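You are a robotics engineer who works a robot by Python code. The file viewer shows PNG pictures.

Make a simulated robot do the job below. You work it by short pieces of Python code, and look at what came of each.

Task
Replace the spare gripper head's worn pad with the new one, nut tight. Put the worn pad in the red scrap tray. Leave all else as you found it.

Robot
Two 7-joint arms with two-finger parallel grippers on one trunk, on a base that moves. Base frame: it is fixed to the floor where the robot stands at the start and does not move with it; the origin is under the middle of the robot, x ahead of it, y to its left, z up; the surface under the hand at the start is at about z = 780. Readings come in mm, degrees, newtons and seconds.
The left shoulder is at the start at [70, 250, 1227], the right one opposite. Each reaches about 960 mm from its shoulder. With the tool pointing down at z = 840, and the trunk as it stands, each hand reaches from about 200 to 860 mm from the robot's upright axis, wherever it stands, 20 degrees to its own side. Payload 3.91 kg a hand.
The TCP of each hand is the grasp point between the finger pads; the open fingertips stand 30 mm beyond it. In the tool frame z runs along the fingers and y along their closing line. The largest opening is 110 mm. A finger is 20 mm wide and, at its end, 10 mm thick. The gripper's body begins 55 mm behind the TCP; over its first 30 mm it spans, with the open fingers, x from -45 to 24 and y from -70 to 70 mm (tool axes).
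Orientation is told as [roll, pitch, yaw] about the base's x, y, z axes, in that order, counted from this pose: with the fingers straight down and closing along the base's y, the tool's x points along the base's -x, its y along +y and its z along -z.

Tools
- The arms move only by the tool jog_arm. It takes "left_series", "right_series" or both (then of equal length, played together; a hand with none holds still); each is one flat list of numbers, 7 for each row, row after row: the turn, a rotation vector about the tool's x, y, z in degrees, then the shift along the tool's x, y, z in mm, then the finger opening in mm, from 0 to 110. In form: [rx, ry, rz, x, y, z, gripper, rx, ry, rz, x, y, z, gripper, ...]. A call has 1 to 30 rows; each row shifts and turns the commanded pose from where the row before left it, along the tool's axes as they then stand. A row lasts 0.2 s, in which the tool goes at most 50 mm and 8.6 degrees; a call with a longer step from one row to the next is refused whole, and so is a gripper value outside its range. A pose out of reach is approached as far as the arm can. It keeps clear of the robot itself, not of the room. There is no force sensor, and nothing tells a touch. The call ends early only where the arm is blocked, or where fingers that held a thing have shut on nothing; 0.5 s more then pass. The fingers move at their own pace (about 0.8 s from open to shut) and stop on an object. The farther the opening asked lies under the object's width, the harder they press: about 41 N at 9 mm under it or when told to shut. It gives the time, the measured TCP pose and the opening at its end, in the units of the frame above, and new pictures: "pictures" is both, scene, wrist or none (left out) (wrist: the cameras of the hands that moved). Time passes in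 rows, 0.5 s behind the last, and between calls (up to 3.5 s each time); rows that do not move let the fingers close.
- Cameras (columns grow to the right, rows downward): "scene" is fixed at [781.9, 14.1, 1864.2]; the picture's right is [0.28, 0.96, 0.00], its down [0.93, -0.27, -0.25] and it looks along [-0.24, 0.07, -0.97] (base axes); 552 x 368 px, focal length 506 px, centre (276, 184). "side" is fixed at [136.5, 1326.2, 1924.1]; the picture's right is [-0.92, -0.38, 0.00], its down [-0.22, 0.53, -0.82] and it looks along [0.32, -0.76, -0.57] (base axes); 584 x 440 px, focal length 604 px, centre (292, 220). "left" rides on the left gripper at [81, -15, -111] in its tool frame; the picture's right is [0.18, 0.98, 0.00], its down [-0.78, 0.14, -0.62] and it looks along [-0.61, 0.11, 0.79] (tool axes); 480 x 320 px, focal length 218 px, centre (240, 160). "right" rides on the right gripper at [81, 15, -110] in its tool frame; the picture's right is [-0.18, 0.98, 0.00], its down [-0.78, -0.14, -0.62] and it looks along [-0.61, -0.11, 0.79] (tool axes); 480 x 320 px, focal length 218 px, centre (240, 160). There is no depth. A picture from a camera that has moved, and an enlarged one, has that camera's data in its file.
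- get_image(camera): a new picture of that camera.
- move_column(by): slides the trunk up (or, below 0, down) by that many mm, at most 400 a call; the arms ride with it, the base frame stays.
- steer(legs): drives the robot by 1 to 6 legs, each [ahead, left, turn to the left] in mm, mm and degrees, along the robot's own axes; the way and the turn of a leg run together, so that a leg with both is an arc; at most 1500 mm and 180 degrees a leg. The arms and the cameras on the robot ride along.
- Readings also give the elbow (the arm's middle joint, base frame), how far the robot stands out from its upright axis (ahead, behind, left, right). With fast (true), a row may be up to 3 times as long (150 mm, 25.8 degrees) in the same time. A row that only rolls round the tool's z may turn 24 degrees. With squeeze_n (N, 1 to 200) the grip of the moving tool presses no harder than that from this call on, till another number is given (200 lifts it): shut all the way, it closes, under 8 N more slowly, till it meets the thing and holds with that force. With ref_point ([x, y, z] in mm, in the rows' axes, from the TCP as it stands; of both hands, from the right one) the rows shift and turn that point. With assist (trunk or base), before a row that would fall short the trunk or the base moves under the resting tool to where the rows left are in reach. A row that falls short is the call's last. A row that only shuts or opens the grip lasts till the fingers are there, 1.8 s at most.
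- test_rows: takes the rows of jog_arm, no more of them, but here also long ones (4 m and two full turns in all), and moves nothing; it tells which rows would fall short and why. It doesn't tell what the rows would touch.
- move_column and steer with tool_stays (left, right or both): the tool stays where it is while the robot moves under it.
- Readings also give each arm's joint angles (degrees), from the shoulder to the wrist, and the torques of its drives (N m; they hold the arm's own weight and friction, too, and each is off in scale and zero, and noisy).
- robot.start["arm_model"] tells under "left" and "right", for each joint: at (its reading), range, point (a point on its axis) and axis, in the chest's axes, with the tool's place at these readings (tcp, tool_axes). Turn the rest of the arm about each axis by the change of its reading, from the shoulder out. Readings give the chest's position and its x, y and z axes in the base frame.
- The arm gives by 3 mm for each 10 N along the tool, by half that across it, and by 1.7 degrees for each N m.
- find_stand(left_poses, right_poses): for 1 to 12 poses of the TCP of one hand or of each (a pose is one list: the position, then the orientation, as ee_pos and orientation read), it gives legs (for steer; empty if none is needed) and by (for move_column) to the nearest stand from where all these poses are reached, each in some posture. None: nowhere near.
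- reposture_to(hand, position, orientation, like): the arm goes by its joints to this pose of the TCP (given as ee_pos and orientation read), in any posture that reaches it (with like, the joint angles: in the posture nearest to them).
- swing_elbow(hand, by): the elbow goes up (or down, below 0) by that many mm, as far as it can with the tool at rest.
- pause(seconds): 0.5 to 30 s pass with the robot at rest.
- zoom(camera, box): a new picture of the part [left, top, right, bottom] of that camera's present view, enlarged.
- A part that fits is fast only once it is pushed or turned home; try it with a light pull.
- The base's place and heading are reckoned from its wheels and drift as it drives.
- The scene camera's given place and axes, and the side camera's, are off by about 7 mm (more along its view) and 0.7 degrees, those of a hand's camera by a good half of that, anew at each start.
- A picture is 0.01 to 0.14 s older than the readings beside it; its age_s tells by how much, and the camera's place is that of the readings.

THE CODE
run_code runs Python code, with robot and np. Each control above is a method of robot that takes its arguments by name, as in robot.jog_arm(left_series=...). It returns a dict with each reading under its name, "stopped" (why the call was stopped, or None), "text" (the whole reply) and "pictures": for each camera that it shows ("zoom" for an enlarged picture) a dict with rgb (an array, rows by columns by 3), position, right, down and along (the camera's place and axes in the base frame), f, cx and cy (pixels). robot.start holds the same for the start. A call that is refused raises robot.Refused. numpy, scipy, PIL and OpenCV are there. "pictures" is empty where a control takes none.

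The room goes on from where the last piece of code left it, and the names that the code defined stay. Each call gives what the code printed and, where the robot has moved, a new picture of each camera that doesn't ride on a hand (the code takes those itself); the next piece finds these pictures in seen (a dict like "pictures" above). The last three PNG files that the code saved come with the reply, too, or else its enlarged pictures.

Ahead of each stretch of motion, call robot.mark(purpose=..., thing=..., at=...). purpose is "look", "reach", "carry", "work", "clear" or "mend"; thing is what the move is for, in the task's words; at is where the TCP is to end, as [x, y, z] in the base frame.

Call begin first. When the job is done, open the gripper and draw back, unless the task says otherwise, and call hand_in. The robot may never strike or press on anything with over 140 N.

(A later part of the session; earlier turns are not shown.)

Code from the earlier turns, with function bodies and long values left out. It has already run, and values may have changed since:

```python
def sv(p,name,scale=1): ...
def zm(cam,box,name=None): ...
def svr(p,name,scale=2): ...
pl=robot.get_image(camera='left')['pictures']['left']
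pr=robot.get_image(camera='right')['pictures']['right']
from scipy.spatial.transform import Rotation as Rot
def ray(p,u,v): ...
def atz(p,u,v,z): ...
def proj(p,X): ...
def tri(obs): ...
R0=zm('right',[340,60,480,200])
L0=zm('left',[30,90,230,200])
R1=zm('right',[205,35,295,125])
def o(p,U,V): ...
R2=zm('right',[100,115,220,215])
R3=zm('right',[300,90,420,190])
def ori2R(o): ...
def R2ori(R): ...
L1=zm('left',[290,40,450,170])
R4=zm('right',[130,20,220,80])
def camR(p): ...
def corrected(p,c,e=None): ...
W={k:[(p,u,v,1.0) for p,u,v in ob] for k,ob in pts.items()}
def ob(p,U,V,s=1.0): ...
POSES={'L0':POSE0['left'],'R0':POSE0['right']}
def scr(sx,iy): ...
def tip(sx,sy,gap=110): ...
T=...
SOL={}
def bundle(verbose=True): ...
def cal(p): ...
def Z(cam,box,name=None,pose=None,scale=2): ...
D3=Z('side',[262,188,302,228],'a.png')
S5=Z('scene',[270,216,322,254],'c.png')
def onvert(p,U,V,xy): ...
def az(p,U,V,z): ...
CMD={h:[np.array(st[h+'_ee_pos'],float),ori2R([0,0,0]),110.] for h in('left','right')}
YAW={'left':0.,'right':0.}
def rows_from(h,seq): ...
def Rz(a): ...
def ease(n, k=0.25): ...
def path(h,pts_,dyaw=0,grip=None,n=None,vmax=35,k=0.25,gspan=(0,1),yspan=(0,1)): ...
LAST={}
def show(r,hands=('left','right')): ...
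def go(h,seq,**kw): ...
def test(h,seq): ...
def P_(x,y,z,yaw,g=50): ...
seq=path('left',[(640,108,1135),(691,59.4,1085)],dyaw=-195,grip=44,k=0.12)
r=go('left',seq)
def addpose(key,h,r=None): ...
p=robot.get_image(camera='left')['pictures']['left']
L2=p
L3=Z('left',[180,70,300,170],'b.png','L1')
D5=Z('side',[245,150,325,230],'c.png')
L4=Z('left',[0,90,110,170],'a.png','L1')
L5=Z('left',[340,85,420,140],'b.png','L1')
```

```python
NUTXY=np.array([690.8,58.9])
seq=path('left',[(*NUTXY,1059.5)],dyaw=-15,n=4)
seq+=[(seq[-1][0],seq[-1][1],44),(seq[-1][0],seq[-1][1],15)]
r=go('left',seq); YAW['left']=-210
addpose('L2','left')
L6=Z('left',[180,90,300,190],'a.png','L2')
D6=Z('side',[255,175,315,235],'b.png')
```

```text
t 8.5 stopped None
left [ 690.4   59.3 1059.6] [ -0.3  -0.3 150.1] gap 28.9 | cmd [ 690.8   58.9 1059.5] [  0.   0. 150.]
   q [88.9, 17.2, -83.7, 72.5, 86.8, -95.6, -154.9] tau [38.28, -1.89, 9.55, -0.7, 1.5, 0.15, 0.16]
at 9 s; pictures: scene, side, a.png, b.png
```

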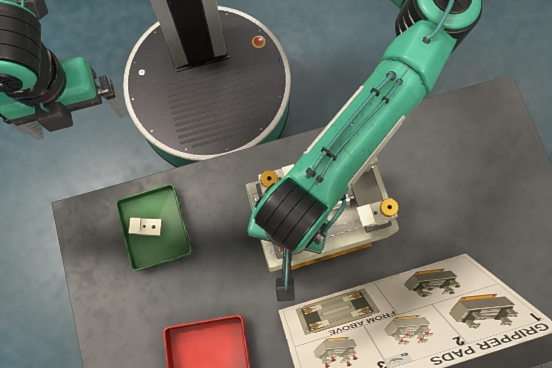

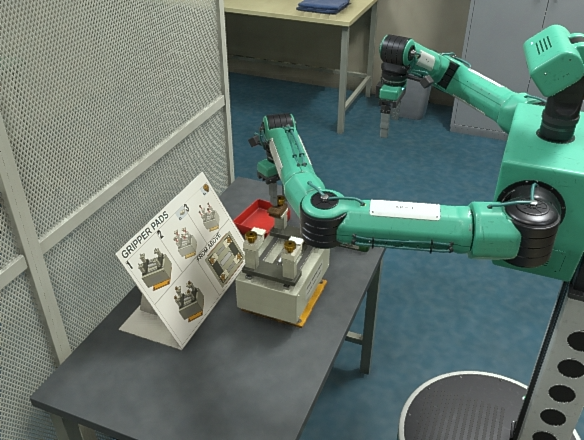

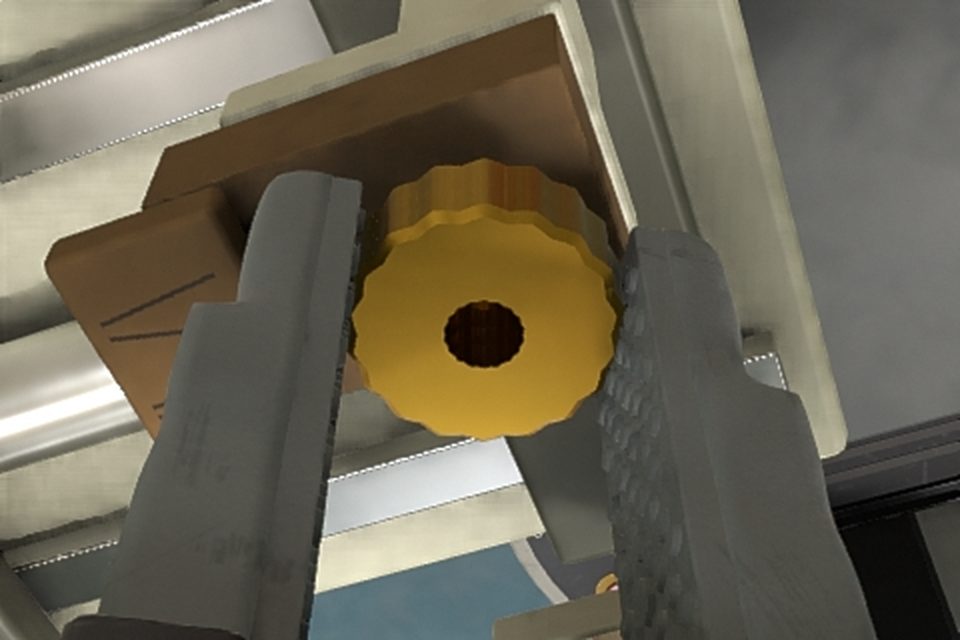

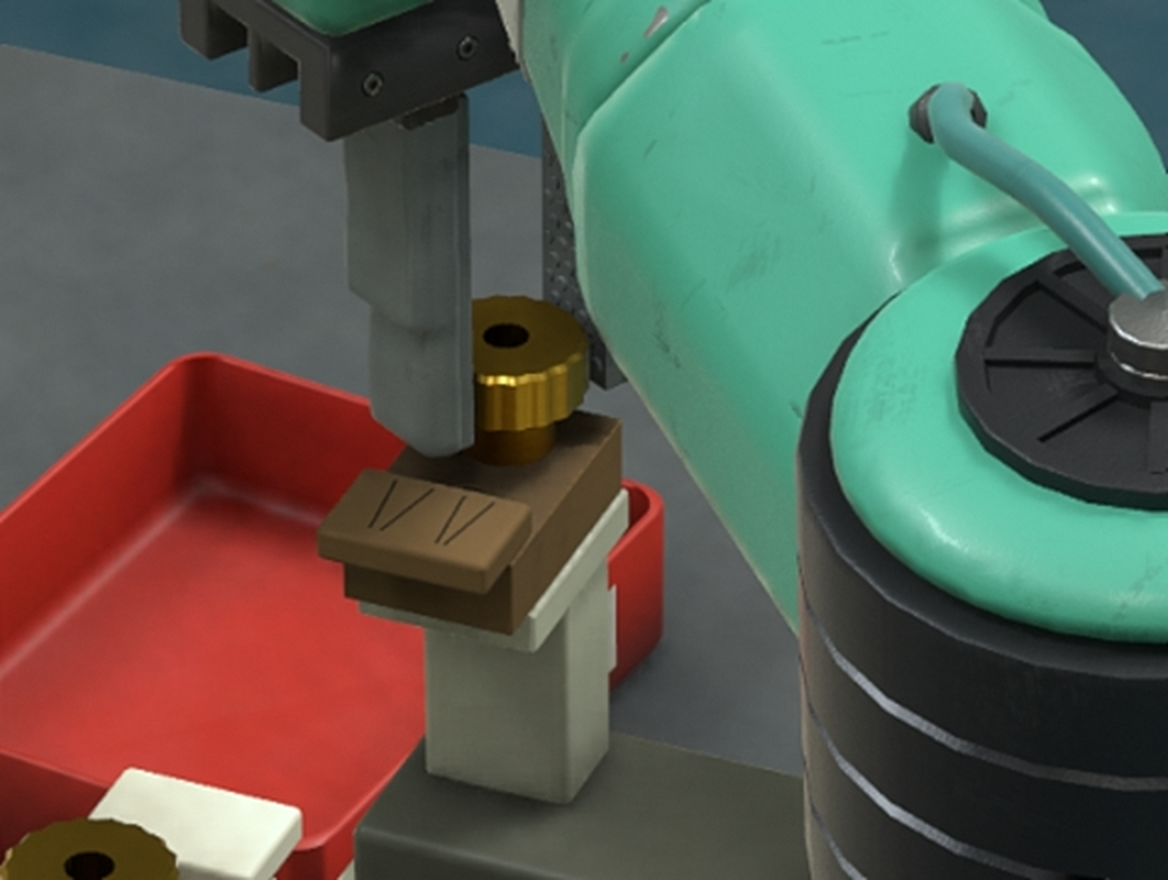

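```python
def intool(p,U,V,zt):
    t,R=POSES[p['pose']]; q=corrected(p,SOL['C'][p['cam']]); o_,d=ray(q,U/2,V/2)
    o_=R.T@(o_-t); d=R.T@d; return o_+d*(zt-o_[2])/d[2]
print(intool(L6,484,334,16.0))
def roll(h,steps,dz=0):
    t,R,g=CMD[h]; seq=[];a=0;tot=sum(steps)
    for s in steps:
        a+=s; seq.append((t+[0,0,dz*a/tot],Rz(a)@R,g))
    return seq
robot.mark(purpose='work',thing="unscrew the worn pad's nut",at=[*map(float,NUTXY),1060])
r=go('left',roll('left',[4,6,8,8,8,8,8],0.3)); YAW['left']+=50
addpose('L3','left')
L7=Z('left',[180,90,300,190],'a.png','L3')
D7=Z('side',[255,175,315,235],'b.png')
```

```text
[ 1.83  0.28 16.  ]
t 10.3 stopped None
left [ 690.3   58.9 1059.8] [  -0.1    0.2 -160.2] gap 28.9 | cmd [ 690.8   58.9 1059.8] [   0.    0. -160.]
   q [88.2, 17.3, -82.7, 72.8, 85.9, -95.9, -104.9] tau [36.84, 0.45, 8.7, -0.96, 1.1, -0.31, 0.32]
at 10 s; pictures: scene, side, a.png, b.png
```

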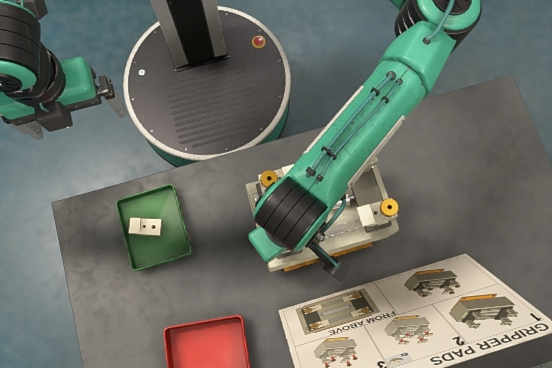

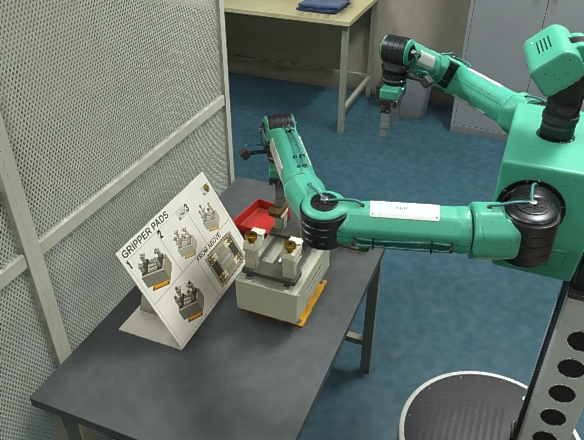

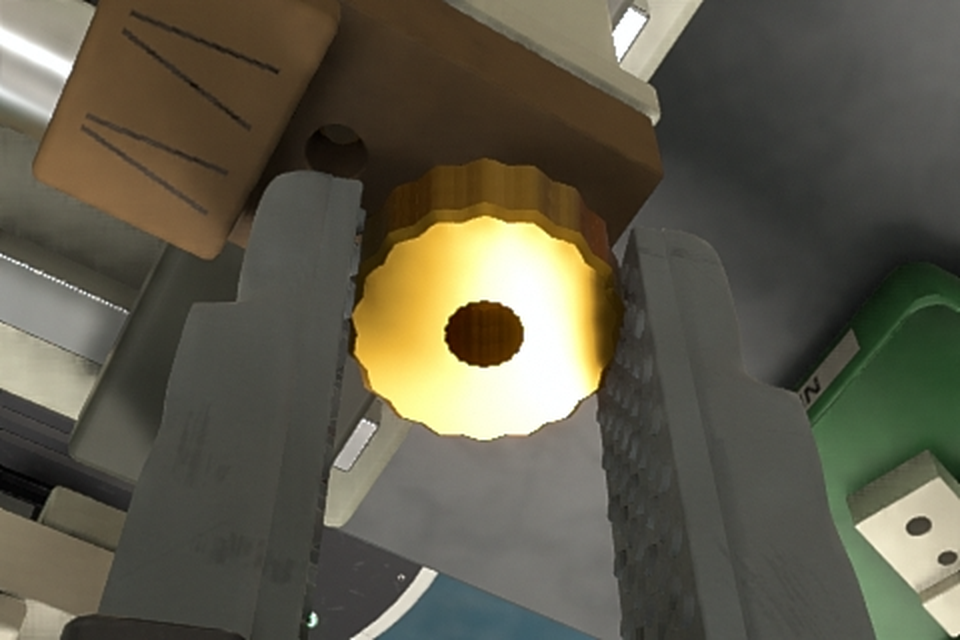

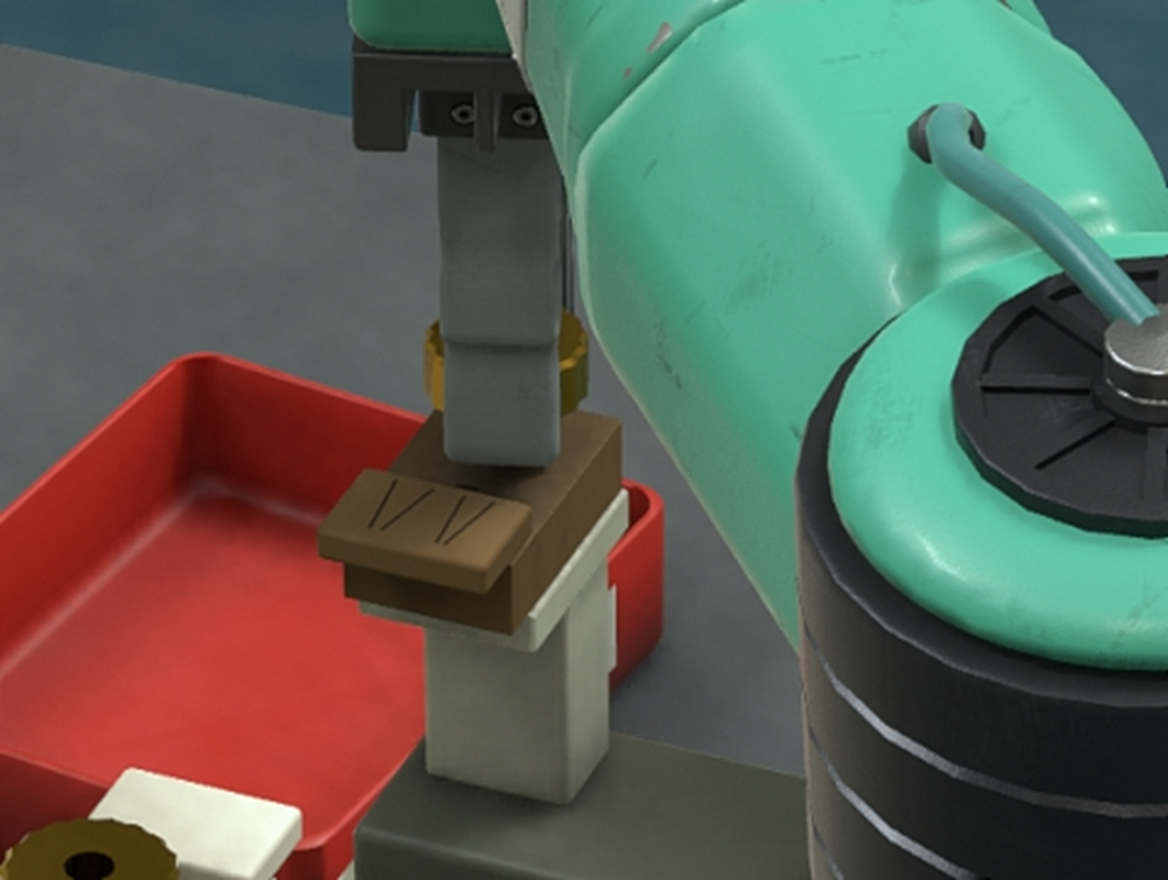

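```python
for key,p in [('L0',pl),('L0',L0),('L1',L2),('L1',L3),('L1',L4),('L2',L6),('L3',L7),('R0',pr),('R0',R0)]:
    t,R=POSES[key]; print(key,R.T@(p['position']-t),np.round(R.T@camR(p),4).T.ravel()*100,p['position'],p['age_s'])
L8=Z('left',[180,90,300,190],None,'L3');p=L8; print(R.T@(p['position']-t),p['position'])
```

```text
L0 [  81.04  -15.08 -110.43] [ 17.99  98.37  -0.11 -77.53  14.11 -61.56 -60.54  11.16  78.81] [ 381.6  265.1 1276. ] 0.035
L0 [  81.04  -15.08 -110.43] [ 17.99  98.37  -0.11 -77.53  14.11 -61.56 -60.54  11.16  78.81] [ 381.6  265.1 1276. ] 0.035
L1 [  80.6   -14.11 -111.21] [ 17.73  98.42  -0.21 -77.58  13.85 -61.56 -60.56  11.08  78.8 ] [ 772.1   52.2 1197.1] 0.036
L1 [  80.6   -14.11 -111.21] [ 17.73  98.42  -0.21 -77.58  13.85 -61.56 -60.56  11.08  78.8 ] [ 772.1   52.2 1197.1] 0.036
L1 [  80.6   -14.11 -111.21] [ 17.73  98.42  -0.21 -77.58  13.85 -61.56 -60.56  11.08  78.8 ] [ 772.1   52.2 1197.1] 0.036
L2 [  81.58  -14.37 -111.05] [ 17.62  98.44  -0.16 -77.6   13.79 -61.55 -60.57  10.97  78.81] [ 768.5   30.3 1170.3] 0.036
L3 [  81.05  -14.63 -112.79] [ 17.88  98.39  -0.02 -77.5   14.07 -61.61 -60.61  11.03  78.77] [ 761.3   99.8 1172.9] 0.024
R0 [  82.12   15.15 -111.03] [-17.79  98.4    0.37 -77.53 -13.79 -61.64 -60.61 -11.25  78.74] [ 382.7 -172.8 1323.1] 0.031
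R0 [  82.12   15.15 -111.03] [-17.79  98.4    0.37 -77.53 -13.79 -61.64 -60.61 -11.25  78.74] [ 382.7 -172.8 1323.1] 0.031
[-296.27  288.15   38.99] [ 761.3   99.8 1172.9]
at 10 s; pictures: 054_zoom.png
```

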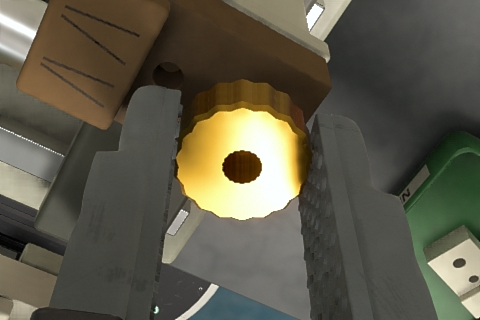

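```python
def orth(M):
    U,_,Vt=np.linalg.svd(np.array(M,float)); return U@Vt
MOUNT={'left':(np.array([81.1,-14.7,-110.9]),orth(np.array([[.178,.984,0],[-.7756,.140,-.6157],[-.6057,.1097,.788]]).T)),
       'right':(np.array([81.1,14.7,-110.9]),orth(np.array([[-.178,.984,0],[-.7756,-.140,-.6157],[-.6057,-.1097,.788]]).T))}
RAW={k:v for k,v in POSES.items()}
def fixpic(p):
    if p['cam'] not in MOUNT or p.get('fixed'): return p
    k=p['pose']; m,Rm=MOUNT[p['cam']]
    if k not in FUSED:
        t,R=RAW[k]; Rp=camR(p)@Rm.T
        Rf=R@Rot.from_rotvec(Rot.from_matrix(R.T@Rp).as_rotvec()*0.5).as_matrix()
        tp=p['position']-Rp@m
        print(k,'reading',t,R2ori(R),'picture',tp,R2ori(Rp))
        POSES[k]=((t+tp)/2,Rf); FUSED.add(k)
    t,R=POSES[k]; p['position']=t+R@m; p['right'],p['down'],p['along']=(R@Rm).T; p['fixed']=True
    return p
FUSED=set()
for p in (pl,L0,L1,L2,L3,L4,L5,L6,L7,pr,R0,R1,R2,R3,R4): fixpic(p)
def addpose(key,h,r=None):
    r=r or LAST['r']; RAW[key]=POSES[key]=(np.array(r[h+'_ee_pos']),ori2R(r[h+'_orientation']))
def Z(cam,box,name=None,pose=None,scale=2):
    p=zm(cam,box) if box else robot.get_image(camera=cam)['pictures'][cam]
    p['cam']=cam
    if pose: p['pose']=pose; fixpic(p)
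    if name: sv(p,name,scale)
    return p
W['A']+=[ob(L6,484,334)]
W['Apin']+=[ob(L7,337,151.5,1.5)]
T+=[('L2',tip(1,-1,28.9),ob(L6,362,181,2)),('L2',tip(1,1,28.9),ob(L6,634,228,2)),('L2',scr(-1,0),ob(D6,373,84)),('L2',scr(-1,1),ob(D6,467,47)),('L1',scr(-1,0),ob(D5,480,257))]
bundle()
print(intool(L6,484,334,POSES['L2'][0][2]-SOL['X']['A'][2]))
```

```text
L0 reading [ 462.5  279.7 1165.4] [-0.1  0.1 -0.2] picture [ 462.51  279.59 1164.93] [-0.04  0.11 -0.09]
L1 reading [ 690.9   59.9 1085.7] [ -0.2   0.1 164.9] picture [ 690.24   59.29 1086.01] [ -0.09   0.12 164.86]
L2 reading [ 690.4   59.3 1059.6] [ -0.3  -0.3 150.1] picture [ 690.66   58.75 1059.74] [ -0.22  -0.28 150.  ]
L3 reading [ 690.3   58.9 1059.8] [  -0.1    0.2 -160.2] picture [ 690.26   58.71 1061.74] [  -0.09    0.17 -160.15]
R0 reading [ 464.6 -187.9 1211.9] [ 0.1  0.1 -0.1] picture [ 463.62 -187.85 1212.12] [-0.11  0.08 -0.1 ]
cost 20.016208073328453 n 146
scene [ -4.58   7.62 -12.31  -0.88   0.25  -0.34] [1.39 1.56 1.1  0.11 0.1  0.06]
side [2.27 0.86 1.32 0.07 0.17 0.07] [3.36 3.34 2.54 0.12 0.12 0.08]
left [-0.41 -2.18  1.12  0.07  0.02  0.01] [0.18 0.51 0.68 0.12 0.08 0.09]
right [-0.42  2.08  1.43  0.2  -0.31 -0.27] [0.21 0.5  0.69 0.11 0.09 0.09]
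g [ 23.27  45.91  25.23 -63.68   9.78   0.68  29.93]
L0 [ 0.18  0.09 -0.04  0.   -0.    0.04]
R0 [-0.04 -0.05 -0.05 -0.06  0.03  0.01]
L1 [-0.12 -0.28 -0.4  -0.03 -0.01 -0.01]
L2 [ 0.    0.2   0.54  0.02  0.02 -0.01]
L3 [-0.03  0.07  0.    0.    0.    0.  ]
A [ 691.05   59.14 1042.74] [0.3  0.27 0.82]
B [ 586.96   58.53 1042.75] [0.43 0.43 0.83]
C [ 586.33  238.61 1042.75] [0.48 0.48 0.83]
D [ 690.27  239.42 1042.77] [0.43 0.51 0.83]
Btoe_near_tip [ 569.77  109.14 1024.2 ] [0.64 0.59 1.16]
Btoe_far_tip [ 603.44  108.28 1027.  ] [0.62 0.65 1.13]
Ctoe_near_tip [ 569.57  188.56 1025.53] [0.65 0.66 1.19]
Ctoe_far_tip [ 603.1   188.7  1026.28] [0.68 0.68 1.22]
Atoe_near_tip [ 673.61  107.93 1025.92] [0.72 0.72 1.18]
Atoe_far_tip [ 707.33  108.69 1026.05] [0.66 0.68 1.2 ]
Cpin [ 586.23  218.45 1020.05] [0.58 0.52 1.22]
Bpin [ 586.98   78.74 1020.2 ] [0.55 0.52 1.16]
newbig [ 561.51 -193.28  798.73] [0.69 0.73 1.62]
newsmall [ 555.12 -212.27  798.73] [0.71 0.76 1.62]
new_heel1 [ 550.09 -173.95  798.72] [0.79 0.78 1.64]
new_heel2 [ 582.44 -184.4   798.75] [0.76 0.79 1.64]
new_toe1 [ 529.54 -235.48  804.82] [0.86 0.99 1.93]
new_toe2 [ 561.51 -245.85  804.69] [0.84 1.03 1.92]
tablecorner [ 442.43 -400.4   778.92] [1.09 1.83 3.42]
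tablecornerL [438.56 695.68 778.92] [1.29 2.47 3.43]
Apin [ 691.08   79.12 1020.  ] [0.47 0.29 1.33]
[ 1.05 -0.13 16.92]
at 10 s; pictures: none, as the robot has not moved
```

```python
steps=[12,20]+[23]*9+[16,10]
print(sum(steps))
try:
    r=go('left',roll('left',steps,1.5))
except robot.Refused as e:
    print('refused',e); r=go('left',roll('left',steps,0))
YAW['left']+=sum(steps)
addpose('L4','left')
L8=Z('left',[180,90,300,190],'a.png','L4')
D8=Z('side',[255,175,315,235],'b.png')
```

```text
265
t 13.2 stopped None
left [ 690.7   60.  1062.9] [ -0.1   0.  104.9] gap 28.9 | cmd [ 690.8   58.9 1061.3] [  0.   0. 105.]
   q [84.0, 16.6, -75.6, 72.7, 80.3, -100.2, 159.4] tau [36.57, -1.94, 8.61, 0.12, 1.16, -0.08, 0.29]
L4 reading [ 690.7   60.  1062.9] [ -0.1   0.  104.9] picture [ 690.34   60.86 1062.78] [ -0.04   0.01 104.95]
at 13 s; pictures: scene, side, a.png, b.png
```

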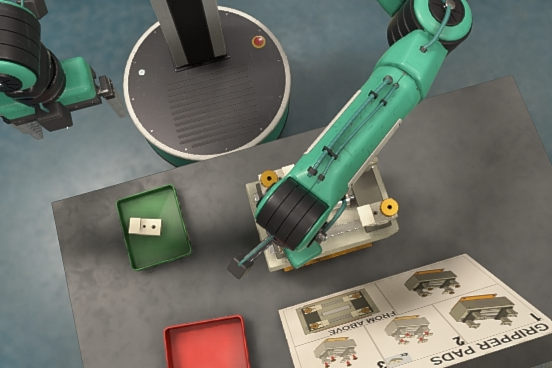

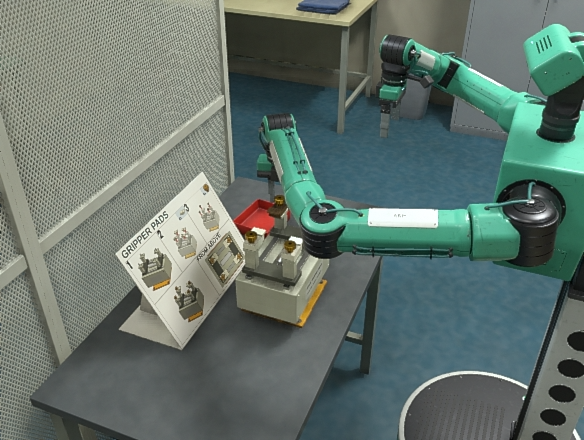

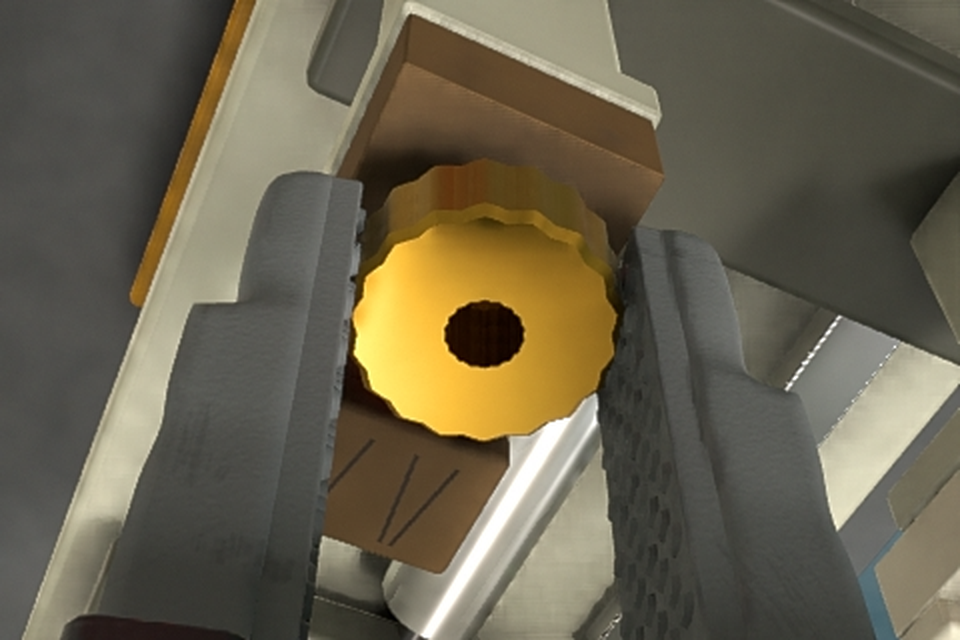

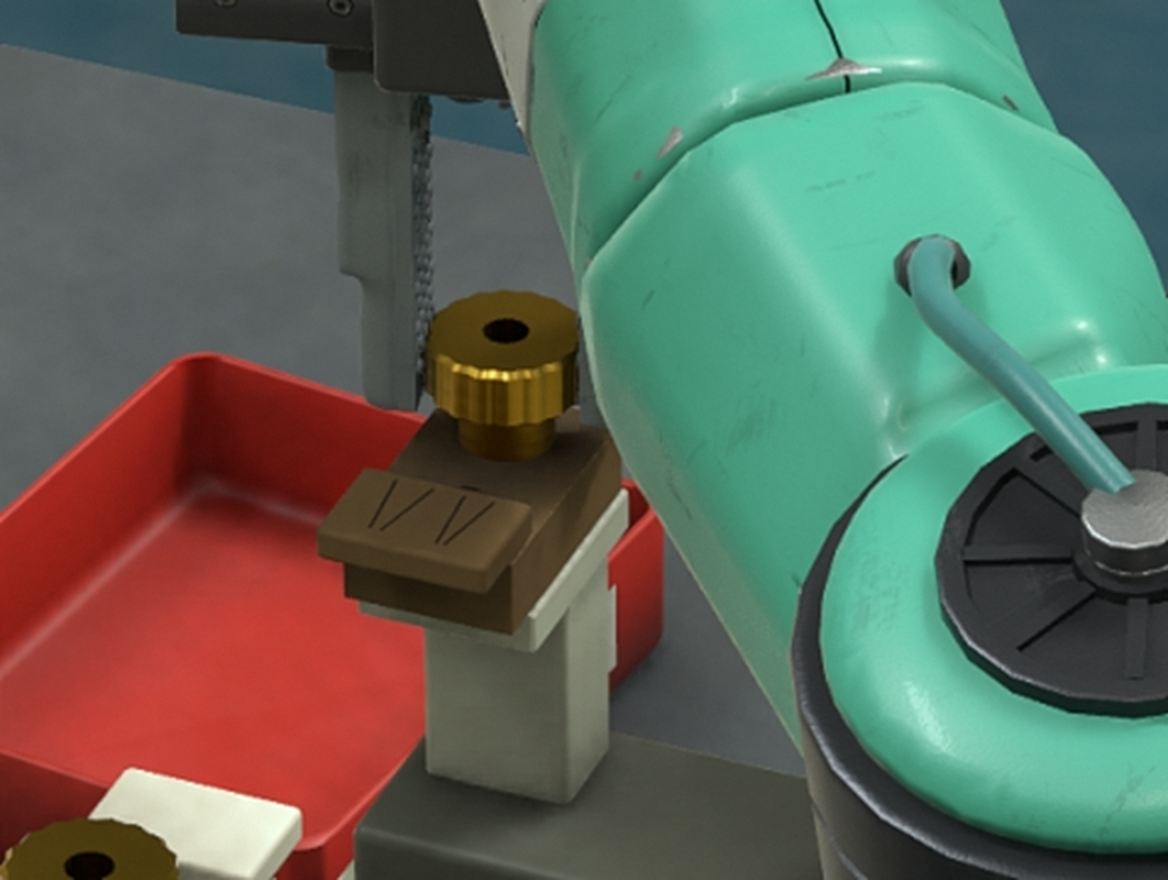

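```python
from scipy import ndimage as ndi
def darkblob(p,U,V,rad=40,frac=0.5):
    im=np.asarray(p['rgb']).astype(float); g=im[...,0]*.4+im[...,1]*.6
    u,v=int(U/2),int(V/2); r=int(rad/2); sub=ndi.gaussian_filter(g[v-r:v+r+1,u-r:u+r+1],0.7)
    lo=np.percentile(sub,3); hi=np.median(sub)
    th=lo+(hi-lo)*frac
    lab,n=ndi.label(sub<th)
    best=None
    for i in range(1,n+1):
        m=lab==i
        if m.sum()<20 or m[0].any() or m[-1].any() or m[:,0].any() or m[:,-1].any(): continue
        m2=ndi.binary_dilation(ndi.binary_fill_holes(m),iterations=2); w=np.clip(0.5+(th-sub)/(hi-lo)*1.5,0,1)*m2
        w[ndi.binary_erosion(ndi.binary_fill_holes(m),iterations=2)]=1
        c=ndi.center_of_mass(w); dd=np.hypot(c[0]-r,c[1]-r)
        if best is None or dd<best[0]: best=(dd,2*(c[1]+u-r+.5),2*(c[0]+v-r+.5),m.sum())
    return None if best is None else best[1:]
A=SOL['X']['A']
def nutz(p,V=330):
    b=darkblob(p,506,V,34); return (b,onvert(p,b[0],b[1],A)) if b else None
print(nutz(D6,335),nutz(D8))
ZN0=nutz(D6,335)[1][2]
STROKE=[12,21]+[23.5]*11+[15,8.5]; print(sum(STROKE))
TURNED=315
def unscrew_stroke(zgrip,lift=3.0):
    global TURNED
    t,R,g=CMD['left']; seq=[(t,R,39)]
    a=0
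    for s in STROKE:
        a+=s; seq.append((np.array([*NUTXY,t[2]+(zgrip-t[2])*a/315]),Rz(-a)@R,39))
    t1,R1_,_=seq[-1]; seq.append((t1,R1_,15)); a=0
    go('left',seq)
    go('left',roll('left',STROKE,lift)); TURNED+=315
unscrew_stroke(1060.6)
addpose('L5','left')
L9=Z('left',[180,90,300,190],'a.png','L5')
D9=Z('side',[255,175,315,235],'b.png'); print(nutz(D9,325),ZN0)
```

```text
((np.float64(505.8882719323767), np.float64(336.1067095950518), np.int64(215)), array([ 691.06,   59.15, 1042.52])) ((np.float64(506.4220694433852), np.float64(331.3382542506729), np.int64(211)), array([ 690.96,   59.1 , 1043.56]))
315.0
t 17.6 stopped None
left [ 690.2   59.5 1061.2] [  0.   -0.4 149.9] gap 28.3 | cmd [ 690.8   58.9 1060.6] [  0.   0. 150.]
   q [88.5, 17.3, -83.2, 72.4, 86.7, -95.8, -155.2] tau [38.64, -0.98, 9.49, 0.34, 1.15, 0.25, 0.24]
t 21.0 stopped None
left [ 690.5   59.6 1061.7] [  0.   -0.2 104.9] gap 28.3 | cmd [ 690.8   58.9 1063.6] [  0.   0. 105.]
   q [84.6, 16.7, -76.5, 72.7, 81.1, -99.7, 159.5] tau [41.9, -0.93, 10.06, 0.55, 1.46, -0.04, 0.28]
L5 reading [ 690.5   59.6 1061.7] [  0.   -0.2 104.9] picture [ 690.44   61.08 1061.73] [  0.01  -0.16 104.9 ]
((np.float64(506.29755010165513), np.float64(326.36730520156704), np.int64(213)), array([ 690.97,   59.11, 1044.65])) 1042.5197982134348
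at 21 s; pictures: scene, side, a.png, b.png
```

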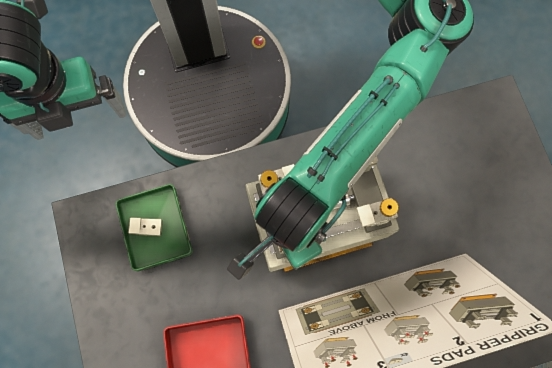

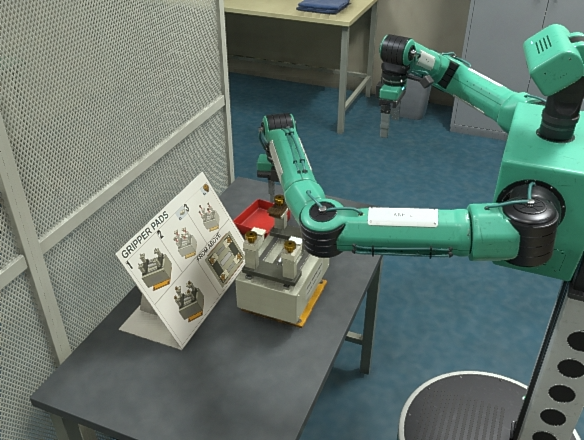

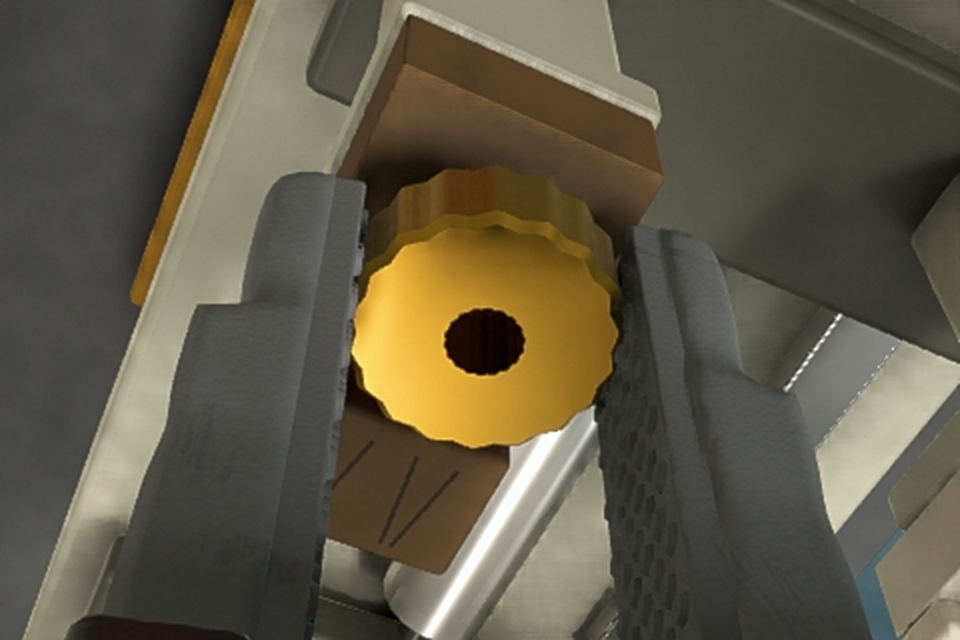

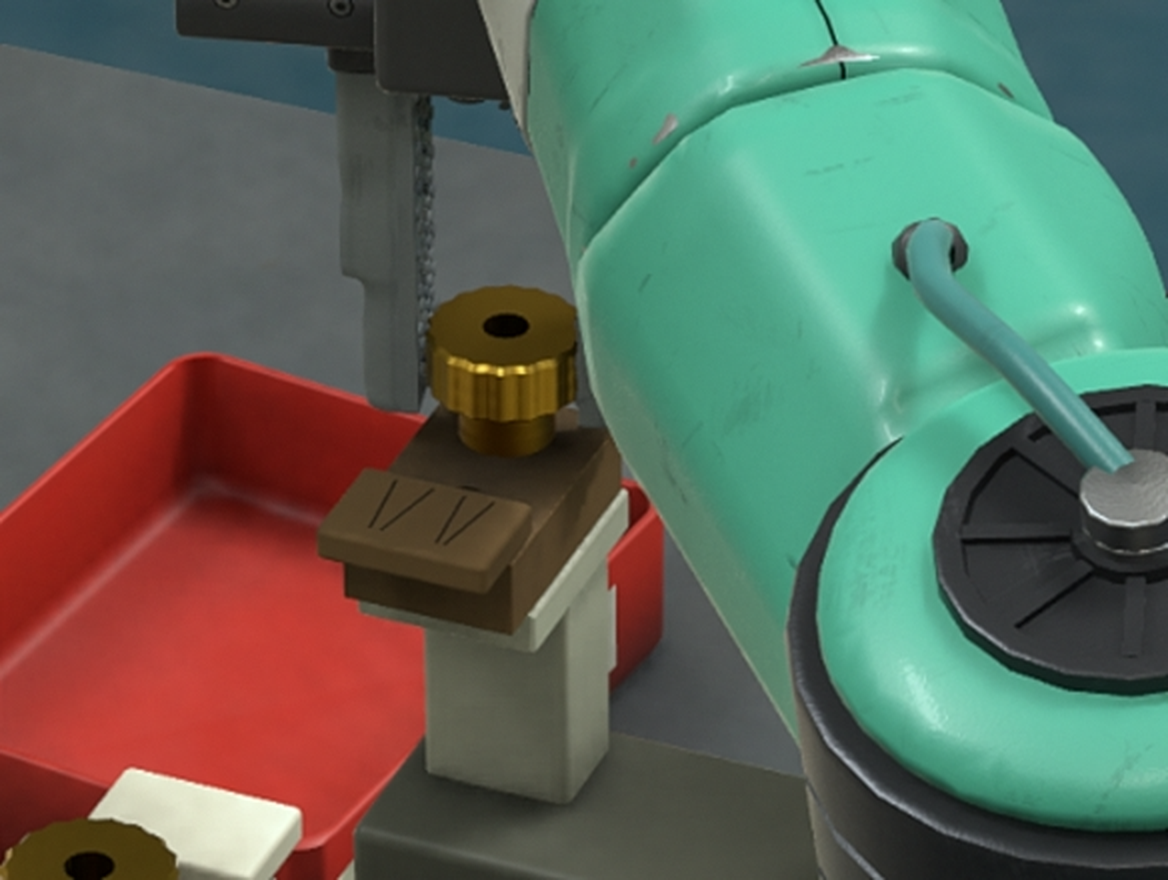

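```python
NUTXY=np.array([691.1,58.8])
zprev=1044.65
for i in range(2):
    unscrew_stroke(1060.0+zprev-ZN0,3.5)
    Dn=Z('side',[255,175,315,235],'b.png'); b=nutz(Dn,336-(zprev+1.5-ZN0)*4.56); print(TURNED,b,b[1][2]-zprev)
    dz=b[1][2]-zprev; zprev=b[1][2]
    if abs(dz-1.09)>0.35: break
addpose('L6','left')
L10=Z('left',[180,90,300,190],'a.png','L6')
```

```text
t 25.4 stopped None
left [ 690.6   59.1 1061.3] [ -0.3  -0.3 150. ] gap 28.7 | cmd [ 691.1    58.8  1062.13] [  0.   0. 150.]
   q [89.5, 17.2, -84.2, 72.3, 87.6, -95.4, -154.9] tau [39.74, -0.74, 9.25, -0.41, 0.94, 0.22, 0.25]
t 28.8 stopped None
left [ 691.1   58.9 1062.4] [ -0.1   0.  105. ] gap 28.7 | cmd [ 691.1    58.8  1065.63] [  0.   0. 105.]
   q [85.9, 17.1, -77.8, 73.2, 82.6, -99.0, 160.1] tau [44.83, -1.34, 11.55, 1.07, 1.81, -0.64, 0.29]
945 ((np.float64(506.2395235964035), np.float64(321.27702107715834), np.int64(213)), array([ 690.97,   59.11, 1045.76])) 1.1099158925394477
t 33.2 stopped None
left [ 690.3   59.2 1063.3] [ -0.4   0.1 150.2] gap 28.4 | cmd [ 691.1    58.8  1063.24] [  0.   0. 150.]
   q [89.4, 17.4, -83.4, 72.9, 87.0, -95.9, -154.6] tau [38.99, -0.68, 9.44, -0.26, 1.08, 0.09, 0.22]
t 36.6 stopped None
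left [ 691.5   60.5 1063.9] [ -0.2   0.  105.1] gap 28.4 | cmd [ 691.1    58.8  1066.74] [  0.   0. 105.]
   q [85.5, 16.8, -77.1, 72.9, 81.9, -99.6, 160.0] tau [42.79, -2.52, 11.36, 0.95, 1.49, 0.04, 0.21]
1260 ((np.float64(506.07264291583283), np.float64(316.1607876663092), np.int64(212)), array([ 690.99,   59.12, 1046.88])) 1.1169043473869351
L6 reading [ 691.5   60.5 1063.9] [ -0.2   0.  105.1] picture [ 691.27   60.94 1063.72] [ -0.2   -0.05 105.14]
at 37 s; pictures: scene, side, b.png, a.png
```

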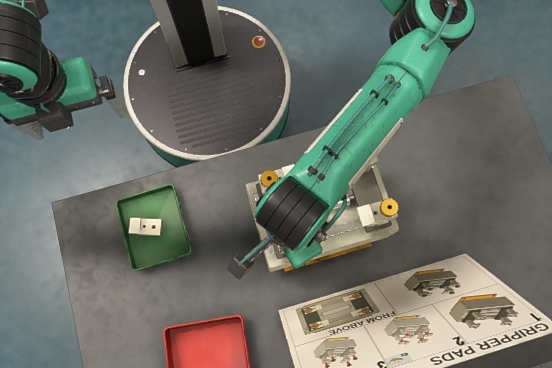

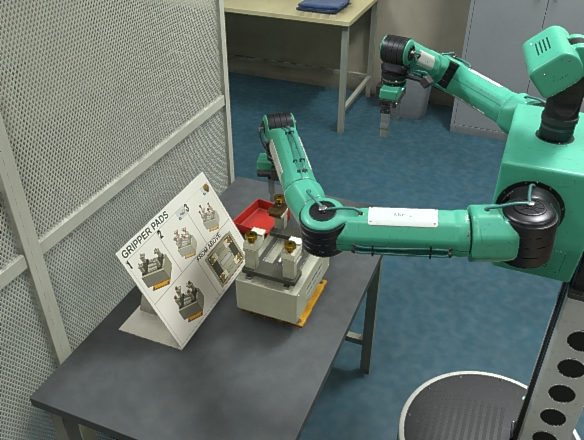

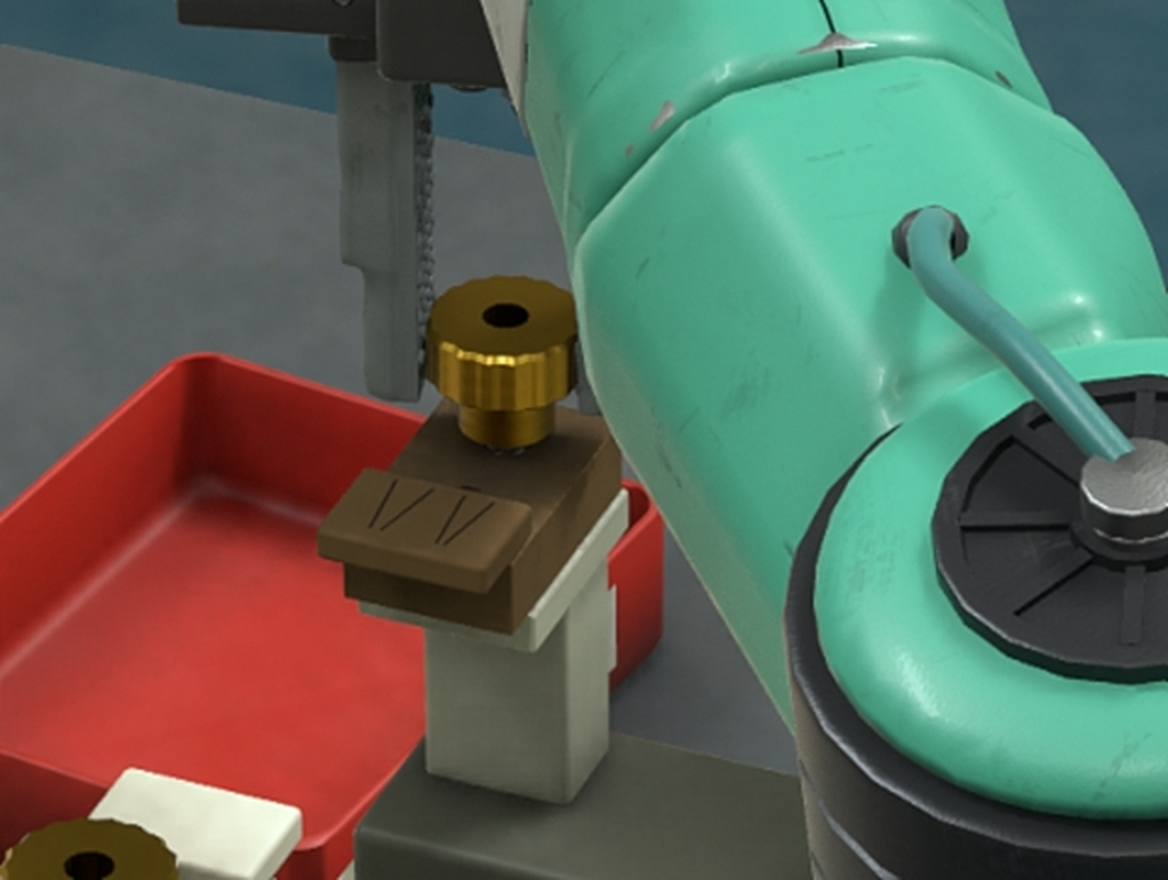

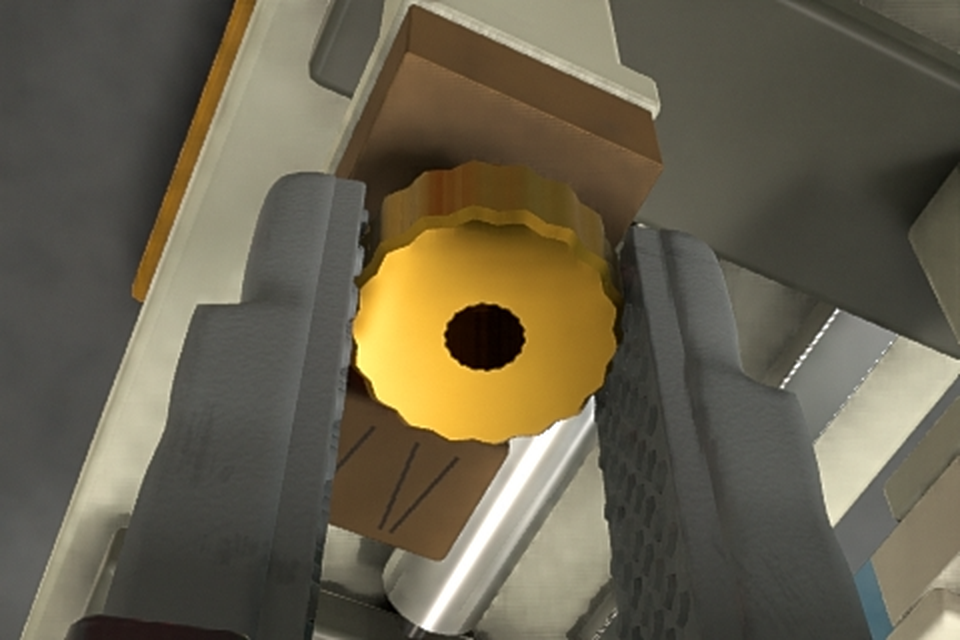

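```python
for i in range(3):
    unscrew_stroke(1060.0+zprev-ZN0,3.5)
    Dn=Z('side',[255,175,315,235],'b.png'); b=nutz(Dn,336-(zprev+2-ZN0)*4.56); print(TURNED,b)
    if b is None: break
    dz=b[1][2]-zprev; zprev=b[1][2]; print('dz',dz)
    if abs(dz-1.09)>0.3: break
addpose('L7','left')
L11=Z('left',[180,90,300,190],'a.png','L7')
```

```text
t 41.0 stopped None
left [ 691.2   60.1 1064. ] [ -0.1  -0.1 149.9] gap 29.0 | cmd [ 691.1    58.8  1064.36] [  0.   0. 150.]
   q [89.3, 17.3, -83.3, 72.5, 87.2, -96.0, -155.2] tau [40.39, -1.78, 9.15, -1.13, 0.87, 0.39, 0.17]
t 44.4 stopped None
left [ 690.4   59.2 1068.5] [  0.3  -0.1 105.2] gap 29.0 | cmd [ 691.1    58.8  1067.86] [  0.   0. 105.]
   q [87.1, 16.8, -78.5, 72.4, 84.1, -99.3, 160.0] tau [40.5, 1.6, 9.85, -0.47, 0.25, -0.16, 0.24]
1575 ((np.float64(512.4396759898442), np.float64(298.35261104712947), np.int64(214)), array([ 689.87,   58.63, 1050.74]))
dz 3.863556072813026
L7 reading [ 690.4   59.2 1068.5] [  0.3  -0.1 105.2] picture [ 689.86   59.96 1067.73] [  0.23  -0.19 105.17]
at 44 s; pictures: scene, side, b.png, a.png
```

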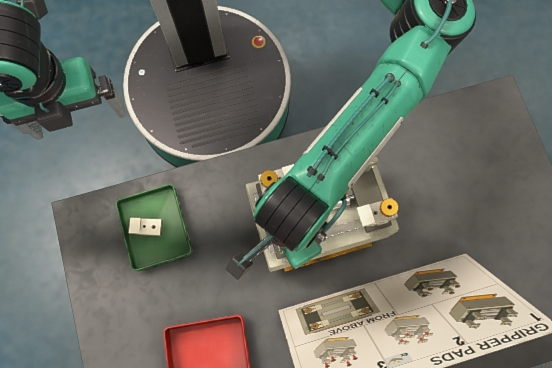

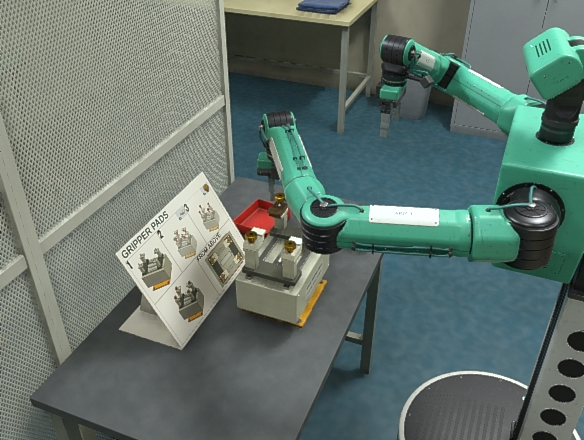

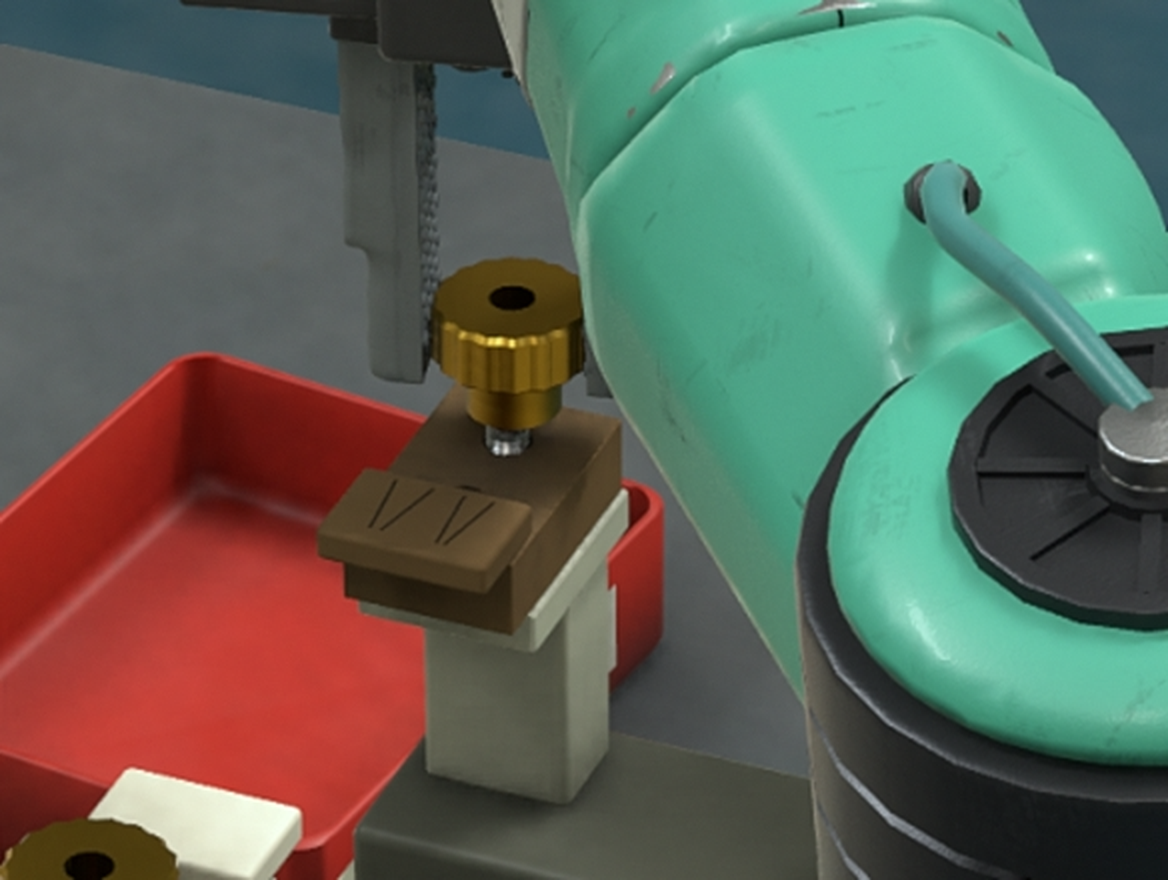

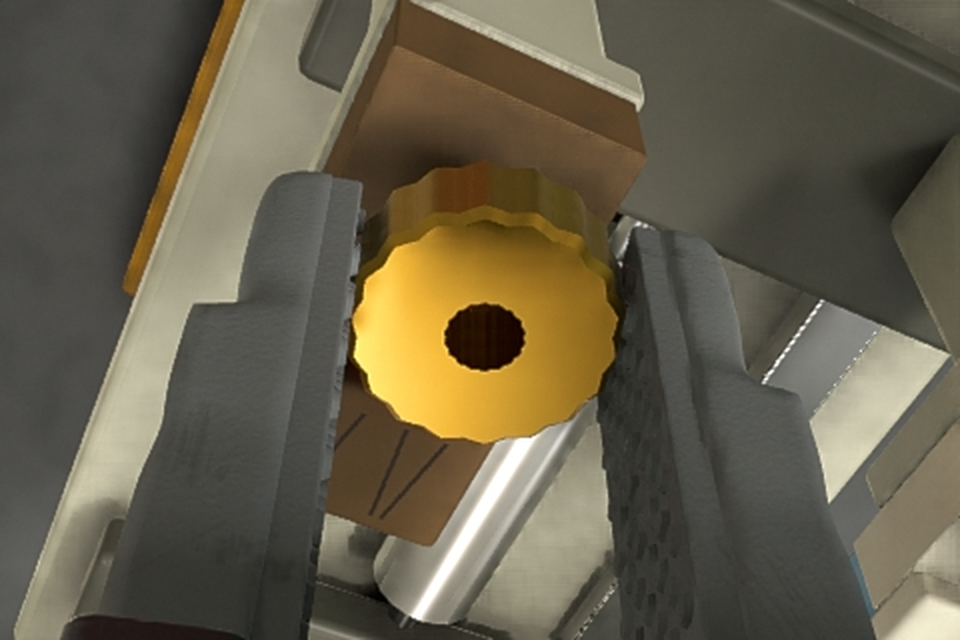

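```python
print(LAST['r']['right_ee_pos'],LAST['r']['right_orientation'])
robot.mark(purpose='carry',thing="the nut, held aside",at=[495,270,1115])
seq=path('left',[(*NUTXY,1090),(660,92,1118),(495,270,1115)],vmax=36)
r=go('left',seq)
print(r['right_ee_pos'],r['right_orientation'])
S6=Z('scene',[270,216,322,254],'a.png')
D10=Z('side',[262,188,302,228],'b.png')
```

```text
[464.1, -189.7, 1212.0] [0.1, 0.1, -0.1]
t 47.6 stopped None
left [ 493.7  270.1 1115. ] [  0.2  -0.1 105.1] gap 29.0 | cmd [ 495.  270. 1115.] [  0.   0. 105.]
   q [88.7, 57.7, -74.9, 118.6, 96.2, -102.7, 166.5] tau [25.29, 0.93, 9.2, -1.72, 0.24, 0.03, 0.3]
[464.2, -188.3, 1211.5] [0.1, 0.1, -0.1]
at 48 s; pictures: scene, side, a.png, b.png
```

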